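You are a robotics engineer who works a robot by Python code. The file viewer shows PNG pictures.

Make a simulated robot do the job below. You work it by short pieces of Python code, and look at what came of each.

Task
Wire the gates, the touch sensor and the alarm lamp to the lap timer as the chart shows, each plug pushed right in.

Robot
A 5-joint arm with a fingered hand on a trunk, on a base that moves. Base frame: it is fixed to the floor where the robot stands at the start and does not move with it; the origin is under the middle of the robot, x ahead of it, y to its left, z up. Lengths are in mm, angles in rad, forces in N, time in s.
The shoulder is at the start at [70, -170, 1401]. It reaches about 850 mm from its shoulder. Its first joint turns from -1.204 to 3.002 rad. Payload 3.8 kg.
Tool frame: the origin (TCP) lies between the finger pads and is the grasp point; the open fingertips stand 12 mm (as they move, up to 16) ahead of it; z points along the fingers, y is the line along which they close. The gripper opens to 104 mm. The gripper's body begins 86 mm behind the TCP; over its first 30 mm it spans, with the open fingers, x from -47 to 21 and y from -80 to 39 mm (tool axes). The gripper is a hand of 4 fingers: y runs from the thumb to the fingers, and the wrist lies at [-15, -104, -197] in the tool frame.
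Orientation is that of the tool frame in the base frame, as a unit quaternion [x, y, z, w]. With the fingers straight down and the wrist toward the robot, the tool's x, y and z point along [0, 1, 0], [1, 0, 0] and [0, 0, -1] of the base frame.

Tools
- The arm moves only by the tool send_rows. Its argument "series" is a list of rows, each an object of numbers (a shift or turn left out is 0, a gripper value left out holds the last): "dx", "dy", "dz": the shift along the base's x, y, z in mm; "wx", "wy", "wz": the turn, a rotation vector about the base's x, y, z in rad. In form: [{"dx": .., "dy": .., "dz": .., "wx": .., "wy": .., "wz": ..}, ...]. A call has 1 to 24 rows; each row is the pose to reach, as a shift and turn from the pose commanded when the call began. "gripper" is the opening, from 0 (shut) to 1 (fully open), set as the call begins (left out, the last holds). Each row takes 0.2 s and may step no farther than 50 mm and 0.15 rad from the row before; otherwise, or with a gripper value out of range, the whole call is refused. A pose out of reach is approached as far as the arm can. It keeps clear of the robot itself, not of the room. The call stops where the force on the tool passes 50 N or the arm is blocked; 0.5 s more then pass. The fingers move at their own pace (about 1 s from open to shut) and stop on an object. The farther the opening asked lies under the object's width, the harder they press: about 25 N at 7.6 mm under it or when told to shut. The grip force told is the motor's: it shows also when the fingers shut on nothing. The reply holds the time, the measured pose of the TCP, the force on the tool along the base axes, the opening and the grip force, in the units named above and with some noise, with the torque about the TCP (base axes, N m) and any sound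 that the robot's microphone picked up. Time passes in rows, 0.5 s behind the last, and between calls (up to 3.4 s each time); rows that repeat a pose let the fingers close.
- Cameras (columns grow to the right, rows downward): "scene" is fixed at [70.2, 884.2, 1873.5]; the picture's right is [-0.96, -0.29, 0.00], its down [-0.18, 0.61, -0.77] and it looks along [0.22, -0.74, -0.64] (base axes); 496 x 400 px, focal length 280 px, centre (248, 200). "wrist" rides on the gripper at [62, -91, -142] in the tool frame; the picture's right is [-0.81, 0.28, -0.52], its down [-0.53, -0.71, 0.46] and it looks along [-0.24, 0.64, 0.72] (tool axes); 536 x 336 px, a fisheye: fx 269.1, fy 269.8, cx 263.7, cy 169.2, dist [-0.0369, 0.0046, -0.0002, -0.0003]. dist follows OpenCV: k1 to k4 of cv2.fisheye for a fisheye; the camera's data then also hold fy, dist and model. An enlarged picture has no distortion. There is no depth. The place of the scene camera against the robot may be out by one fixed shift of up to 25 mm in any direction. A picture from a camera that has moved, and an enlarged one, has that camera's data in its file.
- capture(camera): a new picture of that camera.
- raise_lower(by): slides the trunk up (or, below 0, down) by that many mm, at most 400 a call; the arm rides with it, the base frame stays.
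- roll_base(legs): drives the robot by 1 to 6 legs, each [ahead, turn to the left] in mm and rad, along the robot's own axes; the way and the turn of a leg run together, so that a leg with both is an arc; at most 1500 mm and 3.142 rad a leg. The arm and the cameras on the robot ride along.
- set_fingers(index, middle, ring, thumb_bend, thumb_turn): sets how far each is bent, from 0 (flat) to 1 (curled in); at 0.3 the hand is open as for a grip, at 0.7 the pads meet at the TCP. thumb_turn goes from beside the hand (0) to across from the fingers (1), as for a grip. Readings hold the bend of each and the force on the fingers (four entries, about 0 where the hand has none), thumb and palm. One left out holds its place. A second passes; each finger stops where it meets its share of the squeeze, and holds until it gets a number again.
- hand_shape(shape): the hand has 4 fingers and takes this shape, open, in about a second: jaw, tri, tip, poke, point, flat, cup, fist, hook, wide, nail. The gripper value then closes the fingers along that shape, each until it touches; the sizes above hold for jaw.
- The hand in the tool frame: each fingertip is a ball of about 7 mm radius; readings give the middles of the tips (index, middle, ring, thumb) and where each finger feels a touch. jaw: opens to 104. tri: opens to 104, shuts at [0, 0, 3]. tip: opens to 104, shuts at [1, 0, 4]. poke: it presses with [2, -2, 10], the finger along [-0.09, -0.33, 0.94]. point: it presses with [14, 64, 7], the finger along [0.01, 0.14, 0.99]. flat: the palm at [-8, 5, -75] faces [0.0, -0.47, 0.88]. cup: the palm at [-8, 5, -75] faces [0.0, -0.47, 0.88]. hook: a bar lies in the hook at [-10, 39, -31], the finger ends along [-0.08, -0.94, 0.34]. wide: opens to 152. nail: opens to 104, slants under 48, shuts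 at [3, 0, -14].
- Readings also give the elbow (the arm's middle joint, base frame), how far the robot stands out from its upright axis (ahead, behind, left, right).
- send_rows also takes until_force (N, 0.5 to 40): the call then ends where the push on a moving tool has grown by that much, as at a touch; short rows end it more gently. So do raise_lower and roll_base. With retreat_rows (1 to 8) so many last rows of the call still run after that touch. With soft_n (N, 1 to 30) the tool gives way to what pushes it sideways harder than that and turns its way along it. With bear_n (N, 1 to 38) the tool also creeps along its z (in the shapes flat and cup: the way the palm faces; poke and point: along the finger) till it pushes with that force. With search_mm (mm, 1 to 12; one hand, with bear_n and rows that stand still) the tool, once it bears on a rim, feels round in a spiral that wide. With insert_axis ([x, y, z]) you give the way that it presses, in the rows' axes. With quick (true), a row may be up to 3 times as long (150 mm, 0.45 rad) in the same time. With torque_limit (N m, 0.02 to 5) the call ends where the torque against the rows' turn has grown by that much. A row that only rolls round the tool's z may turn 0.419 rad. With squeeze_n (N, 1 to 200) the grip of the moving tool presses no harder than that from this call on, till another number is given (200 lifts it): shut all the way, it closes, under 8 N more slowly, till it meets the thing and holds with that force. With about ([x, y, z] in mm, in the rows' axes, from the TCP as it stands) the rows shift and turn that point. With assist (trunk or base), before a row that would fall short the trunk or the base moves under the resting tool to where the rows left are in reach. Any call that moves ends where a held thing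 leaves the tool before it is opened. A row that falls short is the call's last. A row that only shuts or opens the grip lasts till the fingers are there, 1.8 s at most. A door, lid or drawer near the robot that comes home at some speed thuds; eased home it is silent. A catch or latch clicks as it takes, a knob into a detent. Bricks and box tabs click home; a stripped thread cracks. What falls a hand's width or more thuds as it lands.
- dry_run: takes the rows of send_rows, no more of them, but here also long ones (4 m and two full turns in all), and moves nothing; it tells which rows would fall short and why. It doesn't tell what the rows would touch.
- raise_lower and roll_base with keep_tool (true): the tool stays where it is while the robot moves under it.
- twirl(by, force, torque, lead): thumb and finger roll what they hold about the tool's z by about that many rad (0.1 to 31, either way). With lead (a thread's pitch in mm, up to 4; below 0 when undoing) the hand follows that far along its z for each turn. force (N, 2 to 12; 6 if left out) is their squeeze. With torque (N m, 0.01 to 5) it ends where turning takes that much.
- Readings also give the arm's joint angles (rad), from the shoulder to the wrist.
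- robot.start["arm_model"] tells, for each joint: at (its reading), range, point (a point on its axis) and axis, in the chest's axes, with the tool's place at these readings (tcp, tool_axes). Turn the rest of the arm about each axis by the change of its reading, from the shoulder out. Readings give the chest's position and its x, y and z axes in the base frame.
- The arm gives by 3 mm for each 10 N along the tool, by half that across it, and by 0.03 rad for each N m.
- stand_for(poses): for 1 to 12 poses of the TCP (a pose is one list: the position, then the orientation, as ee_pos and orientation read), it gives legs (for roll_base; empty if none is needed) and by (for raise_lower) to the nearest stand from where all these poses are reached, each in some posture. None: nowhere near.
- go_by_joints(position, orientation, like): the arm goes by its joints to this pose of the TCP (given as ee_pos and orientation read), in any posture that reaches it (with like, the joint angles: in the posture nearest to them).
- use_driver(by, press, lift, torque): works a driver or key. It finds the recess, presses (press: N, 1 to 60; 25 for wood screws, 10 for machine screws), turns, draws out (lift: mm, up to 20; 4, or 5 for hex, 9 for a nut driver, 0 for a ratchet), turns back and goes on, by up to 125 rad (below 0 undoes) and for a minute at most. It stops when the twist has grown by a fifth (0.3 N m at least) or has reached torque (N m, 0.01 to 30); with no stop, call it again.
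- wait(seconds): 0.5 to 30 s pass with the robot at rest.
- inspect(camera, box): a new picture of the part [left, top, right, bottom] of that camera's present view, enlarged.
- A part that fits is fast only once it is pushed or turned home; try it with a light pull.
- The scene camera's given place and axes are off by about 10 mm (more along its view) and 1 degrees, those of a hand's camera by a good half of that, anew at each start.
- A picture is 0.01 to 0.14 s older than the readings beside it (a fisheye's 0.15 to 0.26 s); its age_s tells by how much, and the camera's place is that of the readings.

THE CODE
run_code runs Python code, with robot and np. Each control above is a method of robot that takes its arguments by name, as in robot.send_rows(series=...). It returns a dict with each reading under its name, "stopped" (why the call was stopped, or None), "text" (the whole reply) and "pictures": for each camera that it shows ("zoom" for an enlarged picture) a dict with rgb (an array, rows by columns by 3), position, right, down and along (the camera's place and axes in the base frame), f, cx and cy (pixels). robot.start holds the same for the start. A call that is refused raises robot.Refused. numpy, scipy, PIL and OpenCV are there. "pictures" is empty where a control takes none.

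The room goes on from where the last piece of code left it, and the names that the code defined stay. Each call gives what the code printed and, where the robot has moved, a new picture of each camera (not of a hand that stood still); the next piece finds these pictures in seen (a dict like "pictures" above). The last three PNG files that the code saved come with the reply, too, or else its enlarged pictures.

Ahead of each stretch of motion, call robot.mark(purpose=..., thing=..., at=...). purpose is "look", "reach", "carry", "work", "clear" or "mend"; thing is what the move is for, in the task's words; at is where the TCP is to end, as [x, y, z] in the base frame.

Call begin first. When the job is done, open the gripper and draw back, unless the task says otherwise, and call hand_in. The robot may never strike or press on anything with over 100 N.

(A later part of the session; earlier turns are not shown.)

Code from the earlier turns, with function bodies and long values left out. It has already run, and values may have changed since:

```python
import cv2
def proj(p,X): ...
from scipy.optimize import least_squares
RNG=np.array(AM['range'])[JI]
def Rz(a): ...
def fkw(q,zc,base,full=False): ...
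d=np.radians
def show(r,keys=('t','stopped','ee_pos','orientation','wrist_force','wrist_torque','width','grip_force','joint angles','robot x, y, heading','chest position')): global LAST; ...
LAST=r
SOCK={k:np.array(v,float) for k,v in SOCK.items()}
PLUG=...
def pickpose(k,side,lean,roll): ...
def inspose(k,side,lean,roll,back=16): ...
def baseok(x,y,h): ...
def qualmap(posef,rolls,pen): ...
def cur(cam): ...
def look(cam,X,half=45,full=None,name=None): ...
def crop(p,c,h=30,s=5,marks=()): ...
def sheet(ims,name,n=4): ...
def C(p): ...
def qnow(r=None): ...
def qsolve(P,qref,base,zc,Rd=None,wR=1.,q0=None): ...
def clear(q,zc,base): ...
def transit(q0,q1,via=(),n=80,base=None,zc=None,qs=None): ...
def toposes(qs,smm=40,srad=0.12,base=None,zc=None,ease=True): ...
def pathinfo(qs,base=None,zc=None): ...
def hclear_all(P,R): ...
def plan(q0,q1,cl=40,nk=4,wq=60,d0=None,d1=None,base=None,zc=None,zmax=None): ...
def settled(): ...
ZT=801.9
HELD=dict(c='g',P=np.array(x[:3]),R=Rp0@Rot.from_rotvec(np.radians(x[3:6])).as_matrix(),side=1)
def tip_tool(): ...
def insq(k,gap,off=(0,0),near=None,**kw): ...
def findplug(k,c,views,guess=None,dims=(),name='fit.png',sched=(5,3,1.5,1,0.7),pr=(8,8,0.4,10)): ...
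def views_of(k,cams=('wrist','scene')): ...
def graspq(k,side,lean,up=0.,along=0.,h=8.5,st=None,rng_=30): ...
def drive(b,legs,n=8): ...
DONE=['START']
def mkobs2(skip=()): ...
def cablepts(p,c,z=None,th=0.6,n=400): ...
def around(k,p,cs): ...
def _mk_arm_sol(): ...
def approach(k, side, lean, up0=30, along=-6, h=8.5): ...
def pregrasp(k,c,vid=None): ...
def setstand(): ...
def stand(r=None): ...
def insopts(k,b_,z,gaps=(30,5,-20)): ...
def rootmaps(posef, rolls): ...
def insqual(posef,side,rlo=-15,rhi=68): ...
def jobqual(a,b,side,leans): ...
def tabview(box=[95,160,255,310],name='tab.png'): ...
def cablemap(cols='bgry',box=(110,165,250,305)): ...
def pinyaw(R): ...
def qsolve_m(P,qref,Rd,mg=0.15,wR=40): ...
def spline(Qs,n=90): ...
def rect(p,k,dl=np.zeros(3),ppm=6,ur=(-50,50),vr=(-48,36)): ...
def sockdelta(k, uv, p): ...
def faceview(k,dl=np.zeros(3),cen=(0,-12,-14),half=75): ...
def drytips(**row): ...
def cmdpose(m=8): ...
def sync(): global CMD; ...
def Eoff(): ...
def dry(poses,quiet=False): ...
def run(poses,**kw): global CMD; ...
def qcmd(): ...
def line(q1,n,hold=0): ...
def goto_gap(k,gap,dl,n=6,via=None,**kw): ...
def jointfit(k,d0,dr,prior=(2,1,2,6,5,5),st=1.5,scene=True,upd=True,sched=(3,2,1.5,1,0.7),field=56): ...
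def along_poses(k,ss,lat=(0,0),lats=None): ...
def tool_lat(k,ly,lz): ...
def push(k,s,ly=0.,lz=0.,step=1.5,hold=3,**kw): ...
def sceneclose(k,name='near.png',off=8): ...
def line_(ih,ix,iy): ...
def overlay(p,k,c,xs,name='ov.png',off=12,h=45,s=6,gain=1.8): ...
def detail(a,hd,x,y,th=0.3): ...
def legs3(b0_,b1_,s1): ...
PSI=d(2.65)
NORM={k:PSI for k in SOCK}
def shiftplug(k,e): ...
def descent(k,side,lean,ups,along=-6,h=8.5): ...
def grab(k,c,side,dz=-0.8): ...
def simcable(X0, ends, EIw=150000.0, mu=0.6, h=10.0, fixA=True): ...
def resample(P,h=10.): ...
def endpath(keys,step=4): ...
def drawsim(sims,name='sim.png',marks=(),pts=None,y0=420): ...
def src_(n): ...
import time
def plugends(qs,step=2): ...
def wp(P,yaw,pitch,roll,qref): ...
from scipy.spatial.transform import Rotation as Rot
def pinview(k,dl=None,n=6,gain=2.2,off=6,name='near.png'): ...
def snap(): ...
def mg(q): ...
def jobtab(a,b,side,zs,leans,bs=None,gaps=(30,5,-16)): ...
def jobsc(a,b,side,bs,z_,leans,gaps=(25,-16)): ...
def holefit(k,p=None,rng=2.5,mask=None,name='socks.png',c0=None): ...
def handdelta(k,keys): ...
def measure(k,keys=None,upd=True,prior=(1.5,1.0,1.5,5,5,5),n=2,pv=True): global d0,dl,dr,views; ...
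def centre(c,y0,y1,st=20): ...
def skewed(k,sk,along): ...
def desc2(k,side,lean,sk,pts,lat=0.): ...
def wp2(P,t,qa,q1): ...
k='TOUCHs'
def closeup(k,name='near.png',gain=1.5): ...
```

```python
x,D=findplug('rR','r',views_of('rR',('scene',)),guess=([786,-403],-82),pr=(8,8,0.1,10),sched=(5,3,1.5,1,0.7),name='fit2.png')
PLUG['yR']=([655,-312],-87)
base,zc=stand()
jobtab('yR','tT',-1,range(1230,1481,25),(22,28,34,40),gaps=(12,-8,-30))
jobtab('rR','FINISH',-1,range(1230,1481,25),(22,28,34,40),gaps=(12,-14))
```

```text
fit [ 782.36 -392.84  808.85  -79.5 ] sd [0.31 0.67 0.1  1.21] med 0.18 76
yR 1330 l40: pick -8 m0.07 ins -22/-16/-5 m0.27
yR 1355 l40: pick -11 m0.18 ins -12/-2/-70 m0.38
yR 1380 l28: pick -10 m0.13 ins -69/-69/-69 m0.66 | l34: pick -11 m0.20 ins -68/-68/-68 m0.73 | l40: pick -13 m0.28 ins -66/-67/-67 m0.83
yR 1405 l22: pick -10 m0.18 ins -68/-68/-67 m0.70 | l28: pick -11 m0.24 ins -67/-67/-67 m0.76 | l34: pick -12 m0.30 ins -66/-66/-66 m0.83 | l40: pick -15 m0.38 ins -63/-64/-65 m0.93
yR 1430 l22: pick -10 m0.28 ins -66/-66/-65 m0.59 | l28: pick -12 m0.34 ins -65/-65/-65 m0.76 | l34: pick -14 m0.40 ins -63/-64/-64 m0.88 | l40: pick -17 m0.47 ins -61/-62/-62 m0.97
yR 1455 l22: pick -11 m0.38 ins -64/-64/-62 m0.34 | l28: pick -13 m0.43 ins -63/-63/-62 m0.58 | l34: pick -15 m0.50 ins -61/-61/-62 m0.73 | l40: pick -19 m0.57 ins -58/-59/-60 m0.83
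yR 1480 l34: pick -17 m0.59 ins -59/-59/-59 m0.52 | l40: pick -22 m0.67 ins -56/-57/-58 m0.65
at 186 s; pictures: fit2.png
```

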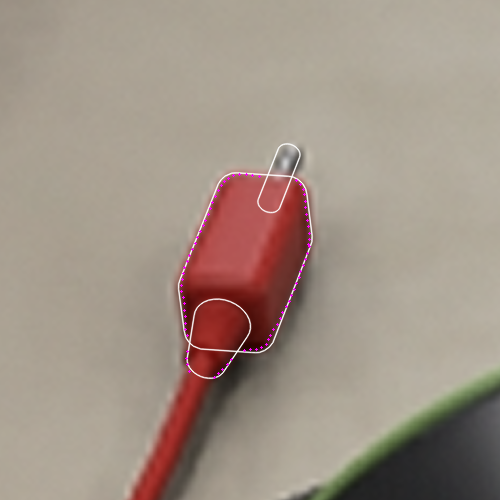

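```python
def pickq2(k,side,lean,sks=(-10,0,10)):
    out=None
    for sk in sks:
        PLUG['tmp']=(PLUG[k][0],PLUG[k][1]+sk)
        q=qualmap(lambda r:pickpose('tmp',side,lean,r),(-8,0,8),lambda r:(14-abs(r))/22-abs(sk)*0.012)
        out=q if out is None else np.maximum(out,q)
    return out
def insq2(b,side,lean,gaps,rlo,rhi):
    rolls=np.linspace(rlo,rhi,7); o=[rootmaps(lambda r:inspose(b,side,lean,r,g_+21),rolls) for g_ in gaps]
    Q=np.min([a[1] for a in o],0); ch=abs(o[0][0]-o[-1][0])/abs(gaps[0]-gaps[-1]); Q=np.minimum(Q,0.55-np.nan_to_num(ch,nan=9)*1.0); return o[1][0],Q
GH=np.arange(45,111,5.); GX=np.arange(60,301,20.); GY=np.arange(-620,-99,20.); GZC=np.arange(1240,1501,20.)
XX,YY,ZZ=np.meshgrid(GX,GY,GZC,indexing='ij')
t0=time.time(); JQ2={}
for a,b,gaps in (('yR','tT',(42,20,0)),('rR','FINISH',(26,12,0))):
    for l in (32,38):
        qp=pickq2(a,-1,l); ro,qi=insq2(b,-1,l,gaps,-25,25); JQ2[a,l]=(qp,qi,ro)
print(time.time()-t0)
BQ={a:np.max([np.minimum(JQ2[a,l][0],JQ2[a,l][1]) for l in (32,38)],0) for a in ('yR','rR')}
both=np.minimum(BQ['yR'].max(-1),BQ['rR'].max(-1)); same=np.minimum(BQ['yR'],BQ['rR']).max(-1)
for nm,A in (('both',both),('samez',same)):
    print(nm)
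    for i in np.argsort(-A.ravel())[:14]:
        ih,ix,iy=np.unravel_index(i,A.shape); print(GX[ix],GY[iy],GH[ih],A[ih,ix,iy].round(2),[(GZC[BQ[a][ih,ix,iy].argmax()],BQ[a][ih,ix,iy].max().round(2)) for a in BQ])
```

```text
11.44239091873169
both
200.0 -440.0 90.0 0.35 [(np.float64(1400.0), np.float64(0.35)), (np.float64(1480.0), np.float64(0.35))]
180.0 -520.0 95.0 0.34 [(np.float64(1380.0), np.float64(0.34)), (np.float64(1460.0), np.float64(0.35))]
200.0 -500.0 95.0 0.34 [(np.float64(1420.0), np.float64(0.34)), (np.float64(1480.0), np.float64(0.36))]
180.0 -480.0 90.0 0.34 [(np.float64(1400.0), np.float64(0.34)), (np.float64(1460.0), np.float64(0.36))]
220.0 -500.0 95.0 0.34 [(np.float64(1420.0), np.float64(0.35)), (np.float64(1500.0), np.float64(0.34))]
220.0 -580.0 105.0 0.34 [(np.float64(1400.0), np.float64(0.34)), (np.float64(1480.0), np.float64(0.34))]
200.0 -460.0 90.0 0.33 [(np.float64(1400.0), np.float64(0.33)), (np.float64(1480.0), np.float64(0.36))]
160.0 -500.0 90.0 0.33 [(np.float64(1360.0), np.float64(0.33)), (np.float64(1440.0), np.float64(0.34))]
180.0 -460.0 90.0 0.33 [(np.float64(1400.0), np.float64(0.37)), (np.float64(1460.0), np.float64(0.33))]
200.0 -520.0 100.0 0.32 [(np.float64(1400.0), np.float64(0.38)), (np.float64(1480.0), np.float64(0.32))]
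200.0 -540.0 100.0 0.32 [(np.float64(1400.0), np.float64(0.36)), (np.float64(1480.0), np.float64(0.32))]
140.0 -420.0 80.0 0.32 [(np.float64(1320.0), np.float64(0.32)), (np.float64(1420.0), np.float64(0.32))]
180.0 -500.0 95.0 0.32 [(np.float64(1380.0), np.float64(0.37)), (np.float64(1460.0), np.float64(0.32))]
200.0 -480.0 90.0 0.32 [(np.float64(1400.0), np.float64(0.32)), (np.float64(1480.0), np.float64(0.37))]
samez
160.0 -380.0 85.0 0.24 [(np.float64(1380.0), np.float64(0.41)), (np.float64(1440.0), np.float64(0.24))]
240.0 -580.0 100.0 0.2 [(np.float64(1420.0), np.float64(0.3)), (np.float64(1480.0), np.float64(0.37))]
260.0 -600.0 100.0 0.19 [(np.float64(1420.0), np.float64(0.22)), (np.float64(1480.0), np.float64(0.39))]
280.0 -620.0 100.0 0.18 [(np.float64(1420.0), np.float64(0.19)), (np.float64(1480.0), np.float64(0.35))]
260.0 -620.0 100.0 0.18 [(np.float64(1420.0), np.float64(0.23)), (np.float64(1480.0), np.float64(0.36))]
280.0 -600.0 100.0 0.18 [(np.float64(1420.0), np.float64(0.19)), (np.float64(1480.0), np.float64(0.38))]
200.0 -520.0 95.0 0.18 [(np.float64(1400.0), np.float64(0.3)), (np.float64(1480.0), np.float64(0.36))]
180.0 -500.0 90.0 0.18 [(np.float64(1380.0), np.float64(0.28)), (np.float64(1460.0), np.float64(0.37))]
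140.0 -380.0 80.0 0.17 [(np.float64(1320.0), np.float64(0.37)), (np.float64(1400.0), np.float64(0.17))]
220.0 -560.0 95.0 0.17 [(np.float64(1400.0), np.float64(0.27)), (np.float64(1480.0), np.float64(0.36))]
240.0 -580.0 95.0 0.16 [(np.float64(1400.0), np.float64(0.17)), (np.float64(1460.0), np.float64(0.36))]
240.0 -620.0 100.0 0.16 [(np.float64(1400.0), np.float64(0.25)), (np.float64(1460.0), np.float64(0.36))]
160.0 -440.0 85.0 0.16 [(np.float64(1380.0), np.float64(0.35)), (np.float64(1440.0), np.float64(0.28))]
200.0 -560.0 95.0 0.15 [(np.float64(1360.0), np.float64(0.25)), (np.float64(1460.0), np.float64(0.37))]
at 186 s; pictures: none, as the robot has not moved
```

```python
B5=np.array([190,-450,d(90)])
jobtab('yR','tT',-1,(1380,1400,1420),(30,34,38),bs=tuple(B5),gaps=(27,5,-15))
jobtab('rR','FINISH',-1,(1450,1470,1490),(30,34,38),bs=tuple(B5),gaps=(11,-15))
bnow=np.array(LAST['robot x, y, heading']); print(bnow)
qh,ro=graspq('yR',-1,34,up=16,along=-5,st=(tuple(B5),1400)); print(qh,ro)
Ph,Rh=fkw(qh,1400,tuple(B5))
qt=qsolve(Ph+[0,10,85],qh,tuple(B5),1400); print(qt,fkw(qt,1400,tuple(B5))[0])
for s1 in (-60,-120,-200):
    lg=legs3(bnow,B5,s1); path=drive(bnow,lg,6); print(lg,all(baseok(*b) for b in path)); print([tuple(fkw(qt,1400,b)[0][:2].round().astype(int).tolist()) for b in [bnow]+path])
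```

```text
yR 1380 l30: pick -2 m0.31 ins 4/6/9 m0.67 | l34: pick -4 m0.27 ins 0/2/5 m0.69 | l38: pick -6 m0.23 ins -4/-2/0 m0.73
yR 1400 l30: pick -4 m0.38 ins 5/8/11 m0.73 | l34: pick -6 m0.33 ins 1/3/6 m0.75 | l38: pick -8 m0.30 ins -4/-2/1 m0.78
yR 1420 l30: pick -6 m0.44 ins 6/9/13 m0.76 | l34: pick -7 m0.40 ins 1/4/7 m0.81 | l38: pick -9 m0.36 ins -4/-2/1 m0.84
rR 1450 l30: pick -2 m0.62 ins -24/-20 m0.24 | l34: pick -3 m0.67 ins -28/-25 m0.25 | l38: pick -5 m0.72 ins -33/-30 m0.28
rR 1470 l30: pick -4 m0.69 ins -21/-16 m0.33 | l34: pick -5 m0.75 ins -26/-22 m0.34 | l38: pick -7 m0.81 ins -32/-28 m0.36
rR 1490 l34: pick -7 m0.80 ins -24/-19 m0.44 | l38: pick -10 m0.72 ins -31/-26 m0.45
[169.2   -7.9    0.93]
[-0.43  0.61  1.64 -1.73  1.4 ] -4.545899159717011
[-0.46  0.71  1.91 -1.99  1.35] [ 655.11 -290.25  912.02]
[[-60.0, 0.821], [-387.4, -0.177]] True
[(637, -159), (648, -102), (651, -45), (646, 13), (633, 69), (613, 124), (585, 175), (603, 98), (618, 21), (631, -56), (641, -134), (649, -212), (655, -290)]
[[-120.0, 0.904], [-332.0, -0.26]] True
[(637, -159), (644, -104), (642, -49), (632, 6), (614, 58), (588, 107), (555, 152), (580, 80), (601, 8), (620, -66), (635, -140), (647, -215), (655, -290)]
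[[-200.0, 1.013], [-258.1, -0.369]] True
[(637, -159), (638, -107), (630, -55), (614, -5), (590, 42), (558, 83), (519, 119), (552, 55), (581, -12), (606, -79), (627, -149), (643, -219), (655, -290)]
at 186 s; pictures: none, as the robot has not moved
```

```python
base,zc=stand()
qa=qsolve_m(CMD[0]-CMD[1][:,2]*24+[-4,0,0],qcmd(),CMD[1]); Pa,Ra=fkw(qa,zc,base); print(Pa,np.degrees(Rot.from_matrix(Ra@CMD[1].T).as_rotvec()))
robot.mark(purpose='clear',thing='yellow plug in the touch sensor',at=(Pa+[0,0,45]).round().tolist())
P1=along_poses('TOUCHs',[1.5],lat=tool_lat('TOUCHs',-0.5,0.6))[0]
r=run([P1,P1]+line(qa,3),gripper=0.26)
r=robot.raise_lower(by=45); show(r); sync()
DONE.append('TOUCHs'); OB=mkobs2(); closeup('TOUCHs')
base,zc=stand()
Ph,Rh=fkw(qh,zc,tuple(B5))
def f_(q):
    p,R=fkw(q,zc,tuple(B5)); return np.r_[p-(Ph+[0,10,75]),(q-qh)*30]
qt=least_squares(f_,qh,bounds=(RNG[:,0]+0.22,RNG[:,1]-0.22)).x; print(qt,fkw(qt,zc,base)[0],fkw(qt,zc,tuple(B5))[0])
qs=plan(qcmd(),qt,cl=45,zmax=935); pathinfo(qs); ps=toposes(qs,smm=45,srad=0.13); print(len(ps)); dry(ps)
```

```text
[808.54 191.18 863.71] [-0.8  -0.73 -0.27]
{'t': 187.4, 'stopped': None, 'ee_pos': [808.5, 190.5, 864.8], 'wrist_force': [0.3, 0.3, 0.0], 'width': 26.9, 'grip_force': 0.1, 'joint angles': [0.328, 0.351, 0.0, 1.358, 0.0, -1.559, 2.658], 'chest position': [169.0, -10.2, 1348.6]}
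settled [809.56 190.47 862.87] minus cmd [ 1.03 -0.7  -0.85] [-0.1   0.23 -0.16]
{'t': 188.5, 'stopped': None, 'ee_pos': [808.3, 191.1, 907.9], 'orientation': [0.937, -0.063, 0.206, -0.274], 'wrist_force': [-0.2, -0.2, 0.0], 'wrist_torque': [-0.01, 0.02, -0.02], 'width': 26.9, 'grip_force': 0.1, 'joint angles': [0.328, 0.351, 0.0, 1.356, 0.0, -1.557, 2.658], 'robot x, y, heading': [169.1, -8.0, 0.927], 'chest position': [169.2, -9.5, 1394.5]}
[-0.6   0.76  1.98 -1.79  1.34] [ 633.02 -164.56  896.65] [ 655.82 -294.13  896.65]
path [[809, 191, 909], [785, 157, 908], [762, 119, 907], [741, 78, 903], [721, 33, 899], [701, -14, 895], [681, -63, 893], [658, -112, 893], [635, -160, 896]]
clear [35, 52, 60, 54, 45, 48, 57, 65, 76, 85, 93, 93, 93, 92] margin [0.56 0.75 0.53 0.22 0.34] maxstep 0.015
16
16 rows: every row is in reach
at 188 s; pictures: scene, wrist, near.png
```

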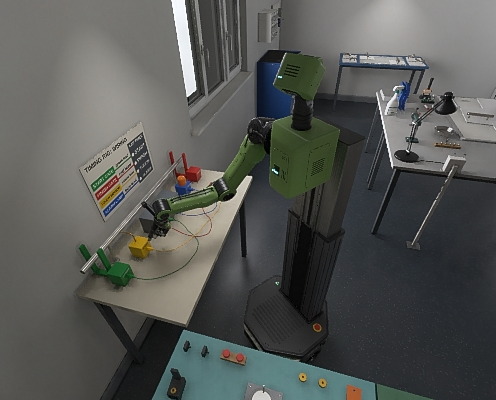

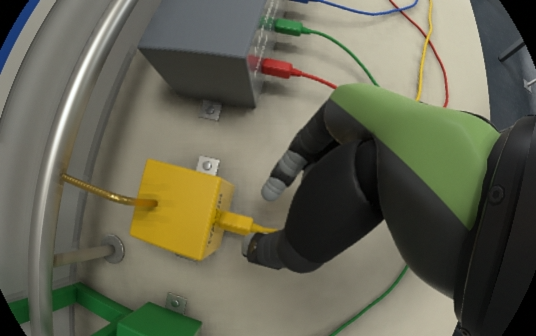

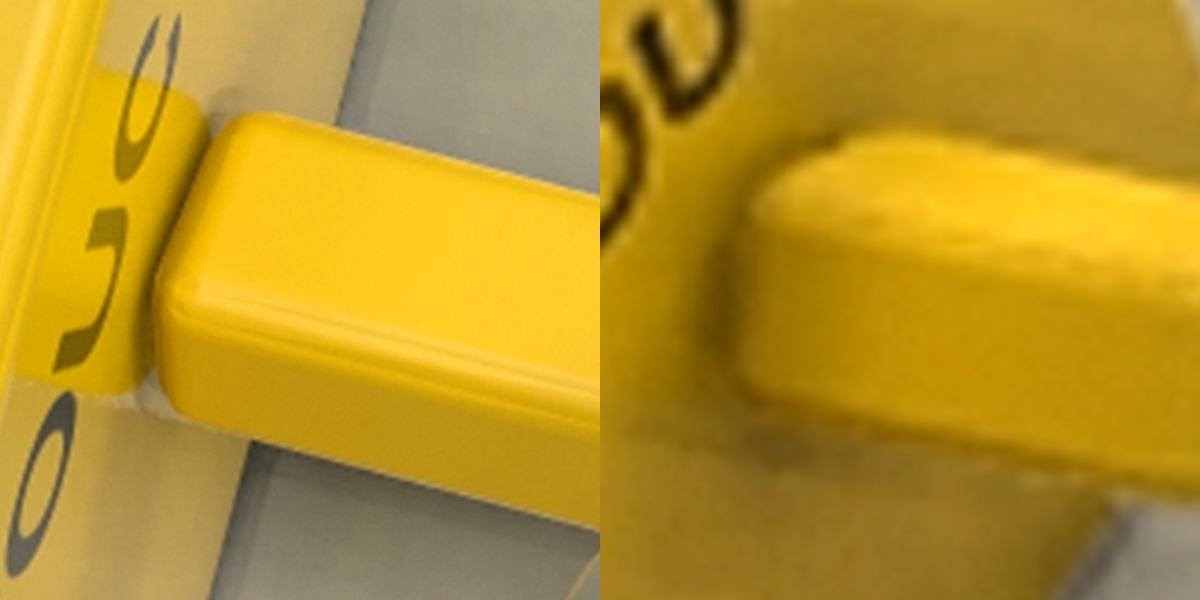

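```python
robot.mark(purpose='reach',thing='the yellow lead\'s other plug',at=[655,-306,812])
r=run(ps+[ps[-1]])
tabview(); CM=cablemap()
```

```text
{'t': 192.2, 'stopped': None, 'ee_pos': [632.8, -164.9, 896.5], 'wrist_force': [-0.2, -0.2, 0.1], 'width': 26.9, 'grip_force': 0.1, 'joint angles': [-0.597, 0.764, 0.0, 1.986, 0.0, -1.789, 1.34], 'chest position': [169.1, -9.3, 1394.4]}
settled [ 634.52 -164.31  895.89] minus cmd [ 1.5   0.25 -0.76] [-0.02  0.04  0.07]
at 192 s; pictures: scene, wrist, tab.png, map.png
```

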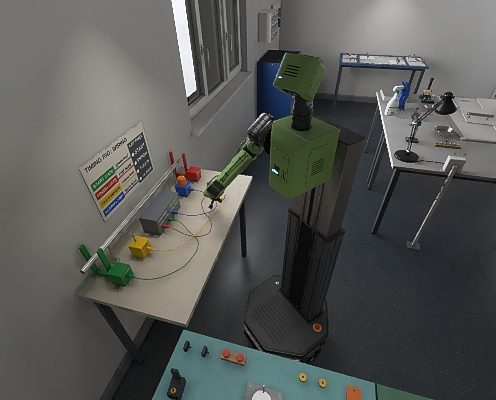

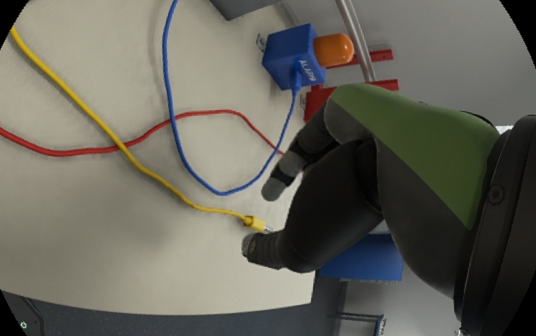

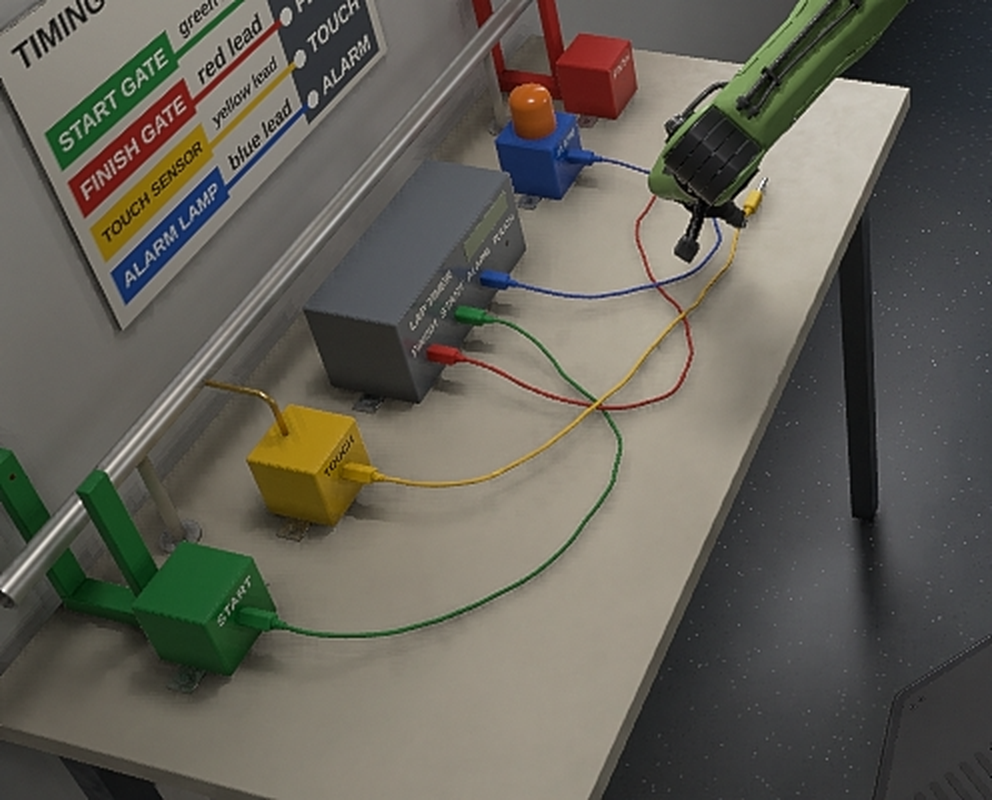

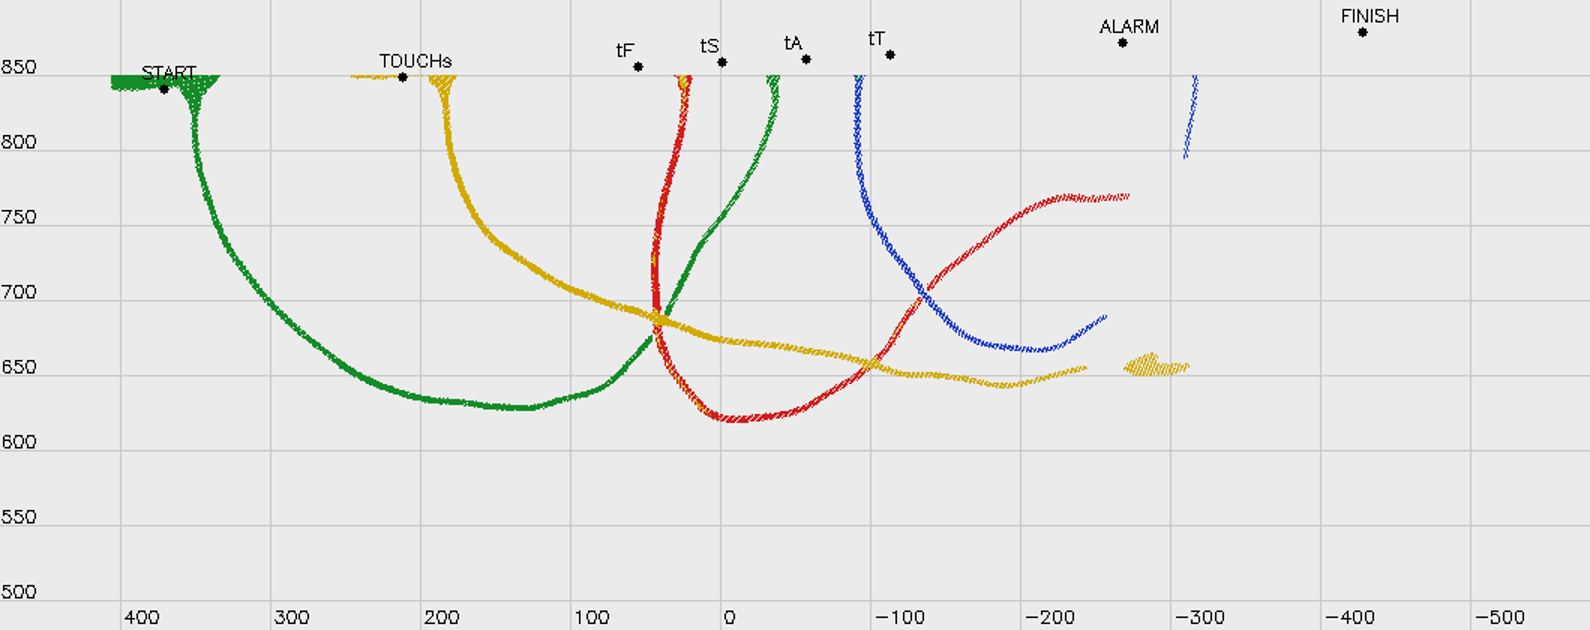

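```python
x,D=findplug('yR','y',views_of('yR'),guess=([653,-281],-91),pr=(8,8,0.3,12),sched=(6,4,3,1.5,1,0.7))
base,zc=stand()
for B in ([190,-450,90],[190,-430,90],[180,-430,88],[200,-420,90],[170,-420,86],[180,-450,92]):
    Bb=(B[0],B[1],d(B[2])); print(B,baseok(*Bb))
    jobtab('yR','tT',-1,(1394,),(30,34,38),bs=Bb,gaps=(27,5,-15))
    jobtab('rR','FINISH',-1,(1470,1490),(30,34,38),bs=Bb,gaps=(11,-15))
```

```text
fit [ 656.83 -288.55  808.71  -87.95] sd [0.14 0.52 0.29 0.23] med 0.32 162
[190, -450, 90] True
yR 1394 l30: pick -4 m0.33 ins 5/7/10 m0.72 | l34: pick -6 m0.29 ins 1/3/5 m0.74 | l38: pick -8 m0.26 ins -4/-2/1 m0.77
rR 1470 l30: pick -4 m0.69 ins -21/-16 m0.33 | l34: pick -5 m0.75 ins -26/-22 m0.34 | l38: pick -7 m0.81 ins -32/-28 m0.36
rR 1490 l34: pick -7 m0.80 ins -24/-19 m0.44 | l38: pick -10 m0.72 ins -31/-26 m0.45
[190, -430, 90] True
yR 1394 l30: pick -3 m0.35 ins 2/4/7 m0.65 | l34: pick -5 m0.31 ins -2/0/3 m0.67 | l38: pick -7 m0.27 ins -6/-4/-2 m0.70
rR 1470 l30: pick -3 m0.64 ins -23/-17 m0.31 | l34: pick -5 m0.69 ins -28/-24 m0.32 | l38: pick -7 m0.75 ins -34/-30 m0.34
rR 1490 l34: pick -7 m0.78 ins -26/-20 m0.42 | l38: pick -9 m0.75 ins -33/-28 m0.43
[180, -430, 88] True
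yR 1394 l30: pick -4 m0.36 ins 6/8/12 m0.71 | l34: pick -6 m0.32 ins 1/4/7 m0.73 | l38: pick -8 m0.29 ins -3/-1/1 m0.76
rR 1470 l34: pick -5 m0.75 ins -25/-20 m0.36 | l38: pick -8 m0.81 ins -31/-27 m0.38
rR 1490 l38: pick -10 m0.69 ins -30/-23 m0.47
[200, -420, 90] True
yR 1394 l30: pick -4 m0.34 ins 0/2/4 m0.61 | l34: pick -5 m0.30 ins -4/-2/0 m0.63 | l38: pick -7 m0.26 ins -8/-6/-4 m0.67
rR 1470 l30: pick -4 m0.60 ins -25/-21 m0.28 | l34: pick -5 m0.65 ins -30/-27 m0.29 | l38: pick -7 m0.70 ins -36/-32 m0.32
rR 1490 l34: pick -7 m0.74 ins -29/-24 m0.38 | l38: pick -9 m0.80 ins -35/-31 m0.41
[170, -420, 86] True
yR 1394 l30: pick -5 m0.39 ins 8/12/16 m0.75 | l34: pick -7 m0.34 ins 4/6/10 m0.76 | l38: pick -9 m0.31 ins -1/1/4 m0.78
rR 1470 l38: pick -8 m0.83 ins -29/-23 m0.41
[180, -450, 92] True
yR 1394 l30: pick -1 m0.35 ins 3/6/9 m0.68 | l34: pick -3 m0.31 ins -0/2/4 m0.70 | l38: pick -5 m0.28 ins -5/-3/-0 m0.73
rR 1470 l30: pick -2 m0.67 ins -21/-14 m0.34 | l34: pick -4 m0.73 ins -27/-22 m0.34 | l38: pick -5 m0.79 ins -32/-28 m0.36
rR 1490 l38: pick -8 m0.66 ins -31/-26 m0.45
at 192 s; pictures: fit.png
```

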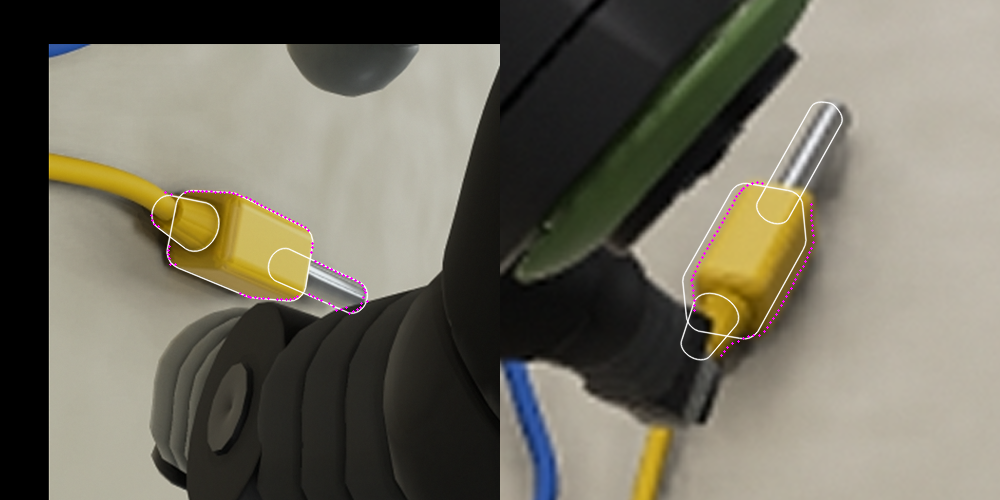

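```python
bnow=np.array(LAST['robot x, y, heading']); B5=np.array([188,-445,d(90.5)])
lg=legs3(bnow,B5,-60); path=drive(bnow,lg,8); print(lg,all(baseok(*b) for b in path),min(clear(qnow(),zc,b) for b in path))
robot.mark(purpose='reach',thing='the yellow lead\'s other plug',at=[656,-283,812])
r=robot.roll_base(legs=lg); show(r); print(r['text'])
setstand(); sync(); print(stand(),CMD[0])
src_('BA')
```

```text
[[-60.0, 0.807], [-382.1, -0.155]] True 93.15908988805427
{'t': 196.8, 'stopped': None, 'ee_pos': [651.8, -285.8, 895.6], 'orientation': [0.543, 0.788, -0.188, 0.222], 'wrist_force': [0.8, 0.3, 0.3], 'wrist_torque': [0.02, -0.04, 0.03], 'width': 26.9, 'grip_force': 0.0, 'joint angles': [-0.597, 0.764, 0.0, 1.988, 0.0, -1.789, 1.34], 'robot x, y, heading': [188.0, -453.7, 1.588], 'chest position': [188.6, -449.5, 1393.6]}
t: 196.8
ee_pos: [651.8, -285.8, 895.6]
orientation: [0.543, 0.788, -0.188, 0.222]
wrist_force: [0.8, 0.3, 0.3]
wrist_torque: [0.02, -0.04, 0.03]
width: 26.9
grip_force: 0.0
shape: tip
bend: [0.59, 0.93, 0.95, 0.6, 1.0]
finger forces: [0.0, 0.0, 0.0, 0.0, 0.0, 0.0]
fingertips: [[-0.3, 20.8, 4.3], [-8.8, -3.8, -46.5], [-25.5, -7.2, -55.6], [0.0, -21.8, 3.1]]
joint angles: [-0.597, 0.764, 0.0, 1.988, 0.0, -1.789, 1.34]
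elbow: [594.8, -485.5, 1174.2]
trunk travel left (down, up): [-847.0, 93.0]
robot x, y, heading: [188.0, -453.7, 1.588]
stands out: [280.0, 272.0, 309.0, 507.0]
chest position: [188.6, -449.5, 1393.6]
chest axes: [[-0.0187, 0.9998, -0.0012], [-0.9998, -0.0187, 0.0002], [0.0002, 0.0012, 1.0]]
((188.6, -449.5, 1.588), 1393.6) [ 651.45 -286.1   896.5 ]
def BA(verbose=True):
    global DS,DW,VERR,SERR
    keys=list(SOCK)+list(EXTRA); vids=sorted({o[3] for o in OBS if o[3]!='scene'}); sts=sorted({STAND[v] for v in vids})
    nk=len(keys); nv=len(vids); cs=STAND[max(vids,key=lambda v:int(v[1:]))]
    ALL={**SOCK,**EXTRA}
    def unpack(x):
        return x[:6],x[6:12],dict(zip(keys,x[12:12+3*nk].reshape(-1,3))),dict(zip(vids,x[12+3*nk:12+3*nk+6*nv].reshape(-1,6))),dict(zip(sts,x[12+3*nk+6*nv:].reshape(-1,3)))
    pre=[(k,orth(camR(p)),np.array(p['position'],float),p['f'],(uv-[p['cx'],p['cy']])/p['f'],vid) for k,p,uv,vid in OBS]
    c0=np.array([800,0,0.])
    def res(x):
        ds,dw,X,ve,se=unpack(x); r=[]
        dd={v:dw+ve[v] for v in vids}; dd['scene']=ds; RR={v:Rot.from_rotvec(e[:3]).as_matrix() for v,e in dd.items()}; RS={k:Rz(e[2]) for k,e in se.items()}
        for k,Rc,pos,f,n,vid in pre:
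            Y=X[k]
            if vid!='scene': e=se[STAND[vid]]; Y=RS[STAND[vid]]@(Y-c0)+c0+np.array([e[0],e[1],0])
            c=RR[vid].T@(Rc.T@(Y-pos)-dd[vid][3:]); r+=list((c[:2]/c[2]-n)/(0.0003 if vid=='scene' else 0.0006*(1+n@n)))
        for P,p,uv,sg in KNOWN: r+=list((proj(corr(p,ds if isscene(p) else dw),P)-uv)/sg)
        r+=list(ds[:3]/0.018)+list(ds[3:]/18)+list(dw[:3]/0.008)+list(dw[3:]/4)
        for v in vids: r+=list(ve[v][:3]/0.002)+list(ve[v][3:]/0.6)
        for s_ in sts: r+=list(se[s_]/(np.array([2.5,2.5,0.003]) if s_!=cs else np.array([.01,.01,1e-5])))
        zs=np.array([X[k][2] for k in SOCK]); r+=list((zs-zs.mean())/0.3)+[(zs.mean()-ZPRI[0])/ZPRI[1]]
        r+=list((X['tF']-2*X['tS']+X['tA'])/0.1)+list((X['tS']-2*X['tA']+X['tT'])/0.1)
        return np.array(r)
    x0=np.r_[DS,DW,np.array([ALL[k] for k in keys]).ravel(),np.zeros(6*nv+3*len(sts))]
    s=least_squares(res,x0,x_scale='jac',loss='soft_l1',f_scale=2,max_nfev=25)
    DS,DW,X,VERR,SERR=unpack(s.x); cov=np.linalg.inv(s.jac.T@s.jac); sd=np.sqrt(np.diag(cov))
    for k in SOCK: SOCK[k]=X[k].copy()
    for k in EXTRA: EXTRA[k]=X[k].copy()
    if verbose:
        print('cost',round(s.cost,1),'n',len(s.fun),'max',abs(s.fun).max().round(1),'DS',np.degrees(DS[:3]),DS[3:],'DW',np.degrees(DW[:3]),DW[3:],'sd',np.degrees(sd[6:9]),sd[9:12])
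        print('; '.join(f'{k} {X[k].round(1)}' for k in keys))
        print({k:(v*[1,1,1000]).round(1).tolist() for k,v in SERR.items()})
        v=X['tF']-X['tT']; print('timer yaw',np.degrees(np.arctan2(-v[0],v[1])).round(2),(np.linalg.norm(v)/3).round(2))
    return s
at 197 s; pictures: scene, wrist
```

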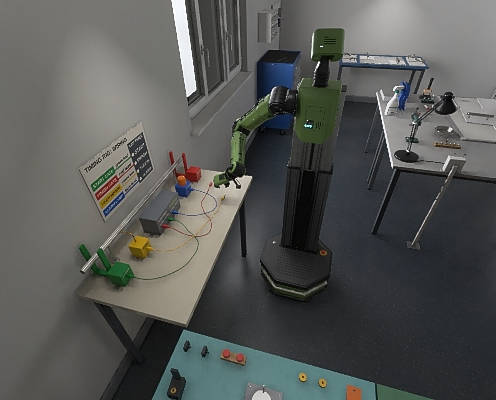

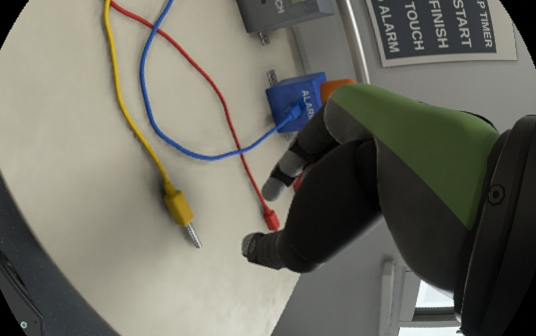

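```python
LEAN=33; base,zc=stand()
x,D=findplug('yR','y',views_of('yR',('wrist',)),pr=(8,8,0.1,6),sched=(6,4,3,1.5,1,0.7))
qg,ro=graspq('yR',-1,LEAN,up=17,along=-5); print(qg,ro)
qs=transit(qcmd(),qg); pathinfo(qs); ps=toposes(qs,smm=25,srad=0.1); print(len(ps))
robot.mark(purpose='reach',thing='the yellow lead\'s other plug',at=(ps[-1][0]-[0,0,18]).round().tolist())
r=run(ps+[ps[-1]]*2); setstand(); print(stand(),LAST['robot x, y, heading'])
x=pregrasp('yR','y')
```

```text
fit [ 656.69 -286.62  808.85  -87.82] sd [0.1  0.17 0.1  0.18] med 0.11 159
[-0.38  0.62  1.63 -1.76  1.42] -3.069129649176774
clear [92, 87, 82, 77, 72, 67, 62, 57, 52, 47, 42, 37, 32, 27, 26] margin [0.55 1.02 0.52 0.22 1.58] maxstep 0.005
5
{'t': 198.6, 'stopped': None, 'ee_pos': [653.9, -280.1, 829.3], 'wrist_force': [0.5, -0.1, 0.8], 'width': 26.9, 'grip_force': 0.2, 'joint angles': [-0.38, 0.614, 0.0, 1.627, 0.0, -1.763, 1.424], 'chest position': [189.5, -450.6, 1393.6]}
settled [ 656.24 -279.22  829.91] minus cmd [-0.41  0.3  -0.65] [-0.04 -0.08 -0.22]
((189.5, -450.6, 1.588), 1393.6) [188.0, -453.7, 1.588]
fit [ 657.21 -289.64  808.85  -88.03] sd [0.46 0.64 0.57 0.41] med 0.11 83
plug in tool [ 2.68  1.7  23.3 ]
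at 199 s; pictures: scene, wrist, fit.png
```

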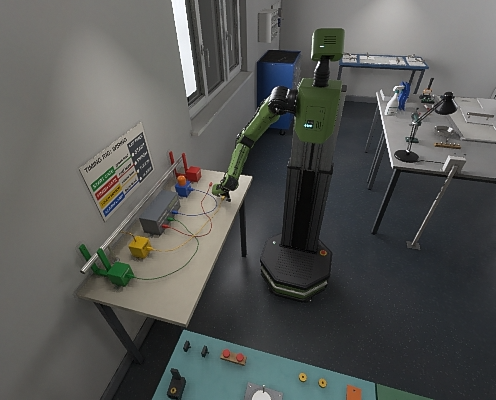

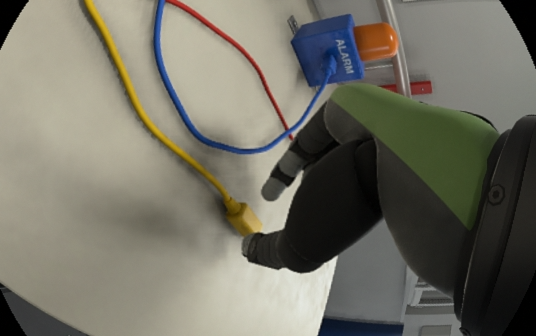

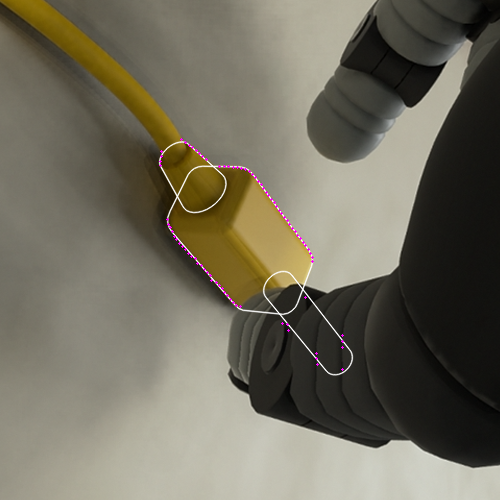

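```python
ps=descent('yR',-1,LEAN,[12,7,3,1,-1,-2.5,-3.5],along=-4.5)
r=run(ps,until_force=1.8)
Pt,Rt=settled(); print('tip heights',[(Pt+Rt@np.array(t))[2]-ZT for t in (r['fingertips'][0],r['fingertips'][3])])
x=pregrasp('yR','y')
```

```text
{'t': 200.5, 'stopped': "stopped in row 7: the force on the tool changed by as much as was asked; the commanded pose now lies on the row's line, as far along as the tool got", 'ee_pos': [656.7, -282.9, 813.7], 'wrist_force': [-0.1, -0.1, 0.3], 'width': 26.8, 'grip_force': 0.0, 'joint angles': [-0.363, 0.597, 0.0, 1.557, 0.0, -1.705, 1.41], 'chest position': [189.4, -450.7, 1393.6]}
SHORT/STOP
settled [ 658.94 -281.02  812.96] minus cmd [ 0.94  2.3  -0.33] [0. 0. 0.]
tip heights [np.float64(6.107441077018507), np.float64(10.058939469162738)]
fit [ 657.43 -288.56  808.73  -88.06] sd [0.54 0.71 0.59 0.58] med 0.11 62
plug in tool [-3.9  -1.45  7.73]
at 200 s; pictures: scene, wrist, fit.png
```

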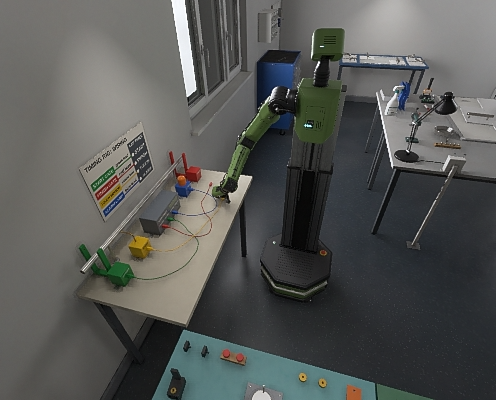

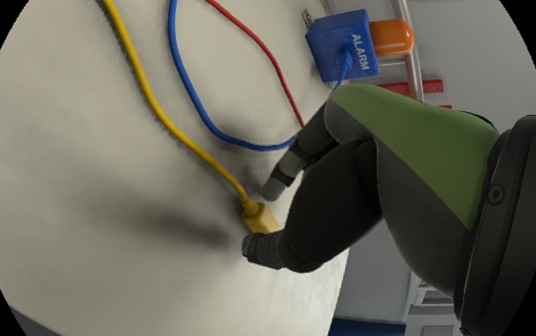

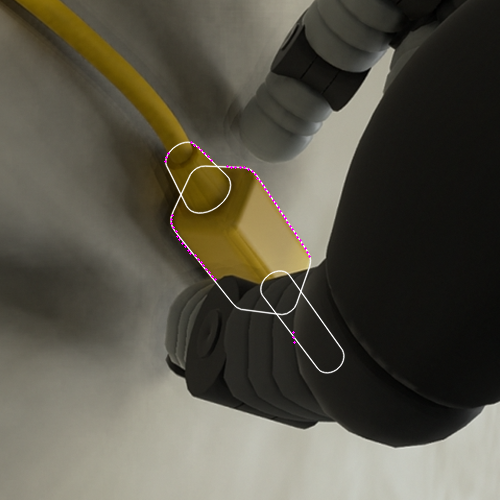

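```python
grab('yR','y',-1,dz=-0.9)
dl,views=jointfit('tT',np.zeros(3),np.array([0,0,1.]),prior=(1.5,1,1,5,3,5),scene=False,sched=(4,3,2,1.5,1,0.7))
k='tT'; base,zc=stand()
q1,ro=insq(k,11,off=(0,1),near=3); print(ro,q1,insq(k,-30,near=3))
qa=qcmd()
W=[qa,wp2([660,-280,838],0.02,qa,q1),wp2([685,-235,882],0.25,qa,q1),wp2([735,-160,885],0.65,qa,q1),wp2([780,-122,858],0.93,qa,q1),q1]
qs=spline(W); pathinfo(qs)
ps=toposes(qs,smm=35,srad=0.11); print(len(ps))
for P,R in ps:
    a=R@HELD['R'][:,0]; print(P.round(),np.degrees([np.arctan2(a[1],a[0]),np.arcsin(a[2])]).round(),(P+R@tip_tool()).round())
dry(ps)
U=Rz(PSI); Yc=np.array([SOCK['TOUCHs']-U[:,0]*30,SOCK['TOUCHs']-U[:,0]*45,[770,200,832],[735,165,815],[706,100,808],[686,42,808],[673,0,804],[666,-55,804],[657,-100,806],[648,-155,804],[643,-190,804],[655,-245,806],[656,-263,809],[657,-273,809]]); Y0c=resample(Yc)
q3,_=insq(k,-30,near=3); tail=[q1+(q3-q1)*t for t in np.linspace(0,1,12)]
sims=[simcable(Y0c,plugends(qs+tail,1),E_,m_) for E_,m_ in ((6e5,0.5),(1e6,0.35))]
drawsim(sims,pts=np.vstack([CM['g'],CM['r'],CM['b']]),y0=350)
```

```text
{'t': 202.8, 'stopped': None, 'ee_pos': [658.2, -282.8, 813.2], 'wrist_force': [0.8, -0.1, 2.0], 'width': 8.3, 'grip_force': 11.1, 'joint angles': [-0.363, 0.597, 0.0, 1.553, 0.0, -1.703, 1.41], 'chest position': [189.5, -450.8, 1393.6]}
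settled [ 658.73 -281.91  812.32] minus cmd [ 0.72  1.41 -0.06] [ 0.05  0.01 -0.05]
{'t': 203.6, 'stopped': None, 'ee_pos': [658.7, -283.6, 813.5], 'wrist_force': [0.3, -3.4, 11.3], 'width': 8.4, 'grip_force': 12.5, 'joint angles': [-0.363, 0.597, 0.0, 1.553, 0.0, -1.707, 1.408], 'chest position': [189.4, -450.7, 1393.7]}
settled [ 658.49 -281.66  812.62] minus cmd [0.48 1.66 0.23] [ 0.08 -0.03 -0.05]
[[1.7, 10.8, 4.4], [-7.8, -1.6, -59.3], [-25.1, -4.2, -66.2], [0.4, -13.0, 2.9]] [[4.6, 9.2, 7.7], None, None, [0.5, -7.8, 3.1]] [25.5, 0.0, 0.0, 0.0, 13.9, 0.0]
fit [-2.88 -0.97  6.68 -2.23 -0.45  3.53  0.  ] sd [0.58 0.59 0.8  4.31 2.25 1.92 1.5 ] med 0.14 30
delta [0. 0. 0.] tip rel [-211.43 -209.79  -32.57] yaw,pitch [-87.16   0.38] held [-2.88 -0.97  6.68] [-0.84  0.06  0.54] touch [[4.6, 9.2, 7.7], None, None, [0.5, -7.8, 3.1]]
1.0678515919809994 [-0.43  0.9   1.28 -0.32  0.47] (array([-0.36,  0.9 ,  1.07, -0.11,  0.47]), 5.345556271245299)
clear [7, 34, 56, 73, 84, 89, 89, 85, 68, 52, 37, 23, 10, 5] margin [0.61 1.   0.67 0.23 1.59] maxstep 0.023
16
[ 659. -282.  829.] [-83.   1.] [ 663. -333.  826.]
[ 665. -270.  855.] [-78.   0.] [ 674. -321.  851.]
[ 673. -256.  869.] [-72.  -0.] [ 687. -305.  864.]
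[ 681. -242.  878.] [-66.  -1.] [ 700. -289.  873.]
[ 689. -228.  885.] [-60.  -2.] [ 713. -272.  879.]
[ 697. -214.  890.] [-54.  -2.] [ 726. -256.  883.]
[ 706. -200.  892.] [-48.  -3.] [ 739. -239.  885.]
[ 715. -187.  892.] [-42.  -4.] [ 751. -222.  884.]
[ 724. -174.  890.] [-36.  -4.] [ 764. -205.  882.]
[ 733. -163.  886.] [-30.  -4.] [ 776. -189.  878.]
[ 741. -152.  881.] [-24.  -4.] [ 787. -174.  873.]
[ 750. -142.  876.] [-18.  -4.] [ 798. -159.  868.]
[ 761. -133.  869.] [-12.  -4.] [ 810. -145.  862.]
[ 774. -125.  862.] [-6. -3.] [ 824. -132.  855.]
[ 791. -118.  852.] [-0. -1.] [ 842. -119.  847.]
[ 802. -115.  847.] [3. 0.] [ 853. -114.  842.]
16 rows: every row is in reach
at 204 s; pictures: scene, wrist, fit.png, sim.png
```

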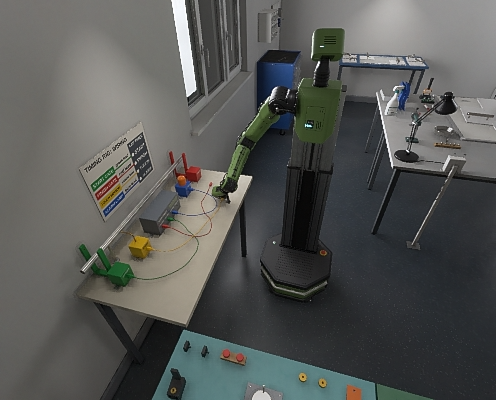

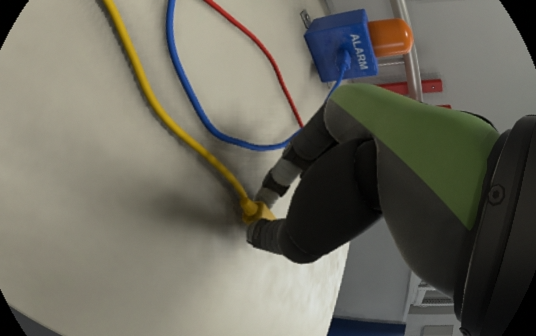

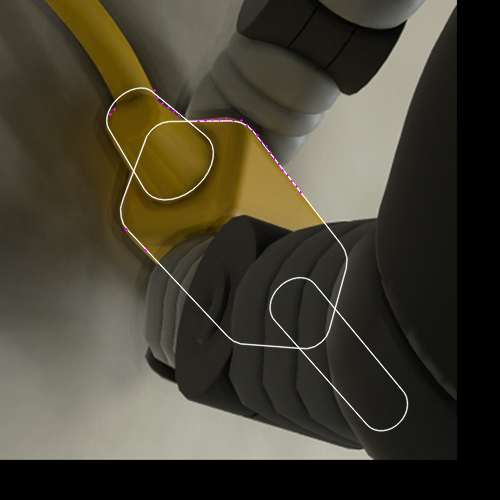

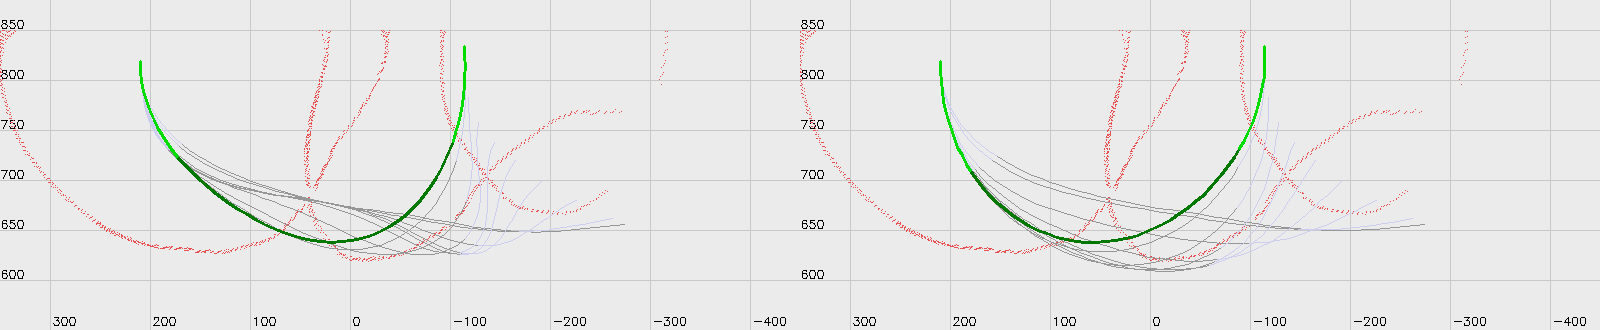

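```python
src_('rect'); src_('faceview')
TH=np.array([[0.4,-13,3,8],[0,-17,-6,10],[0,-22,-15,11],[0,-26,-30,12],[0,-30,-45,14],[2,-33,-65,18],[3,-36,-85,21]])
fw=cur('wrist'); Pt,Rt=settled(); Cw_=C(fw); camt=Rt.T@(Cw_['position']-Pt)
def vis(X,P,R):
    Xt=R.T@(X-P); v=Xt-camt; v/=np.linalg.norm(v); w=TH[:,:3]-camt; dd=np.linalg.norm(w-np.outer(w@v,v),axis=1)-TH[:,3]
    return round(dd.min()),proj(Cw_,Pt+Rt@Xt).round().tolist()
for P,R in ps[8:]+[fkw(insq(k,2,near=3)[0],zc,base)]: print(P.round(),vis(SOCK['tT'],P,R),vis(SOCK['tT']+[0,-20,20],P,R),vis(SOCK['tT']+[0,-30,-35],P,R))
```

```text
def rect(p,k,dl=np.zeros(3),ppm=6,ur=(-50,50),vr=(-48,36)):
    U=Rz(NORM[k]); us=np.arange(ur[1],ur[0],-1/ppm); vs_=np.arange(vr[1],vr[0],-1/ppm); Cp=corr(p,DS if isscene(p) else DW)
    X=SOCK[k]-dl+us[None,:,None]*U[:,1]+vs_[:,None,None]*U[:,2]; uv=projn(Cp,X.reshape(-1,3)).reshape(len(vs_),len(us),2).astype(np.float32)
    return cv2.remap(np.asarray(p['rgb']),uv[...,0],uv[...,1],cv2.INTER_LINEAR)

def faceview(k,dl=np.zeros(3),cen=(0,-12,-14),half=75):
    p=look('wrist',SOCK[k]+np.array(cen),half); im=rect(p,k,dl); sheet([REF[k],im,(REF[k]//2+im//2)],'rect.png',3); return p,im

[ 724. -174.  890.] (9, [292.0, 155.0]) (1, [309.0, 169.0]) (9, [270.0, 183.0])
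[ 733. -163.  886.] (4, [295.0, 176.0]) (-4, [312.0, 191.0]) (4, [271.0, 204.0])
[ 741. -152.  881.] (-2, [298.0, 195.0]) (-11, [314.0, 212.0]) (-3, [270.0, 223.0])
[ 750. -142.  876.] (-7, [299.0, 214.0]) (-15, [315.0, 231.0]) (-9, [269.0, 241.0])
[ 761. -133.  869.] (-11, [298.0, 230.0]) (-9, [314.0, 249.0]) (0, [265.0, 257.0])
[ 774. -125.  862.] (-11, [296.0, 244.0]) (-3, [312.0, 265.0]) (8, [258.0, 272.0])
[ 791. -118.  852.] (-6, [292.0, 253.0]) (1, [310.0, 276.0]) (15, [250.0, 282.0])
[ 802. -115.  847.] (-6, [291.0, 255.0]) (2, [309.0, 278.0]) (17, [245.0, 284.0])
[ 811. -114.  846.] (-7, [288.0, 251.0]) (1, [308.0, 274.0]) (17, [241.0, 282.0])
at 204 s; pictures: none, as the robot has not moved
```

```python
for gap,dy_,dz_ in ((15,0,25),(15,0,35),(15,8,15),(15,12,10),(15,8,22),(20,5,25),(12,10,14),(12,6,22)):
    try:
        q,ro=insq(k,gap,off=(dy_,dz_),near=0); P,R=fkw(q,zc,base); print(gap,dy_,dz_,round(ro),q.round(2),vis(SOCK['tT'],P,R),hclear_all(P,R).min().round())
    except Exception as e: print(gap,dy_,dz_,e)
```

```text
15 0 25 0 [-0.51  0.99  1.4  -0.4   0.57] (-1, [267.0, 256.0]) 20.0
15 0 35 0 [-0.54  1.03  1.44 -0.42  0.61] (-1, [258.0, 255.0]) 26.0
15 8 15 1 [-0.45  0.93  1.34 -0.36  0.51] (2, [276.0, 265.0]) 8.0
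15 12 10 2 [-0.42  0.91  1.32 -0.35  0.48] (2, [280.0, 270.0]) 4.0
15 8 22 1 [-0.47  0.96  1.37 -0.38  0.54] (3, [268.0, 265.0]) 12.0
20 5 25 1 [-0.5   0.97  1.41 -0.41  0.55] (2, [269.0, 263.0]) 16.0
12 10 14 2 [-0.44  0.93  1.32 -0.35  0.5 ] (2, [275.0, 266.0]) 6.0
12 6 22 1 [-0.48  0.96  1.36 -0.37  0.54] (1, [267.0, 261.0]) 13.0
at 204 s; pictures: none, as the robot has not moved
```

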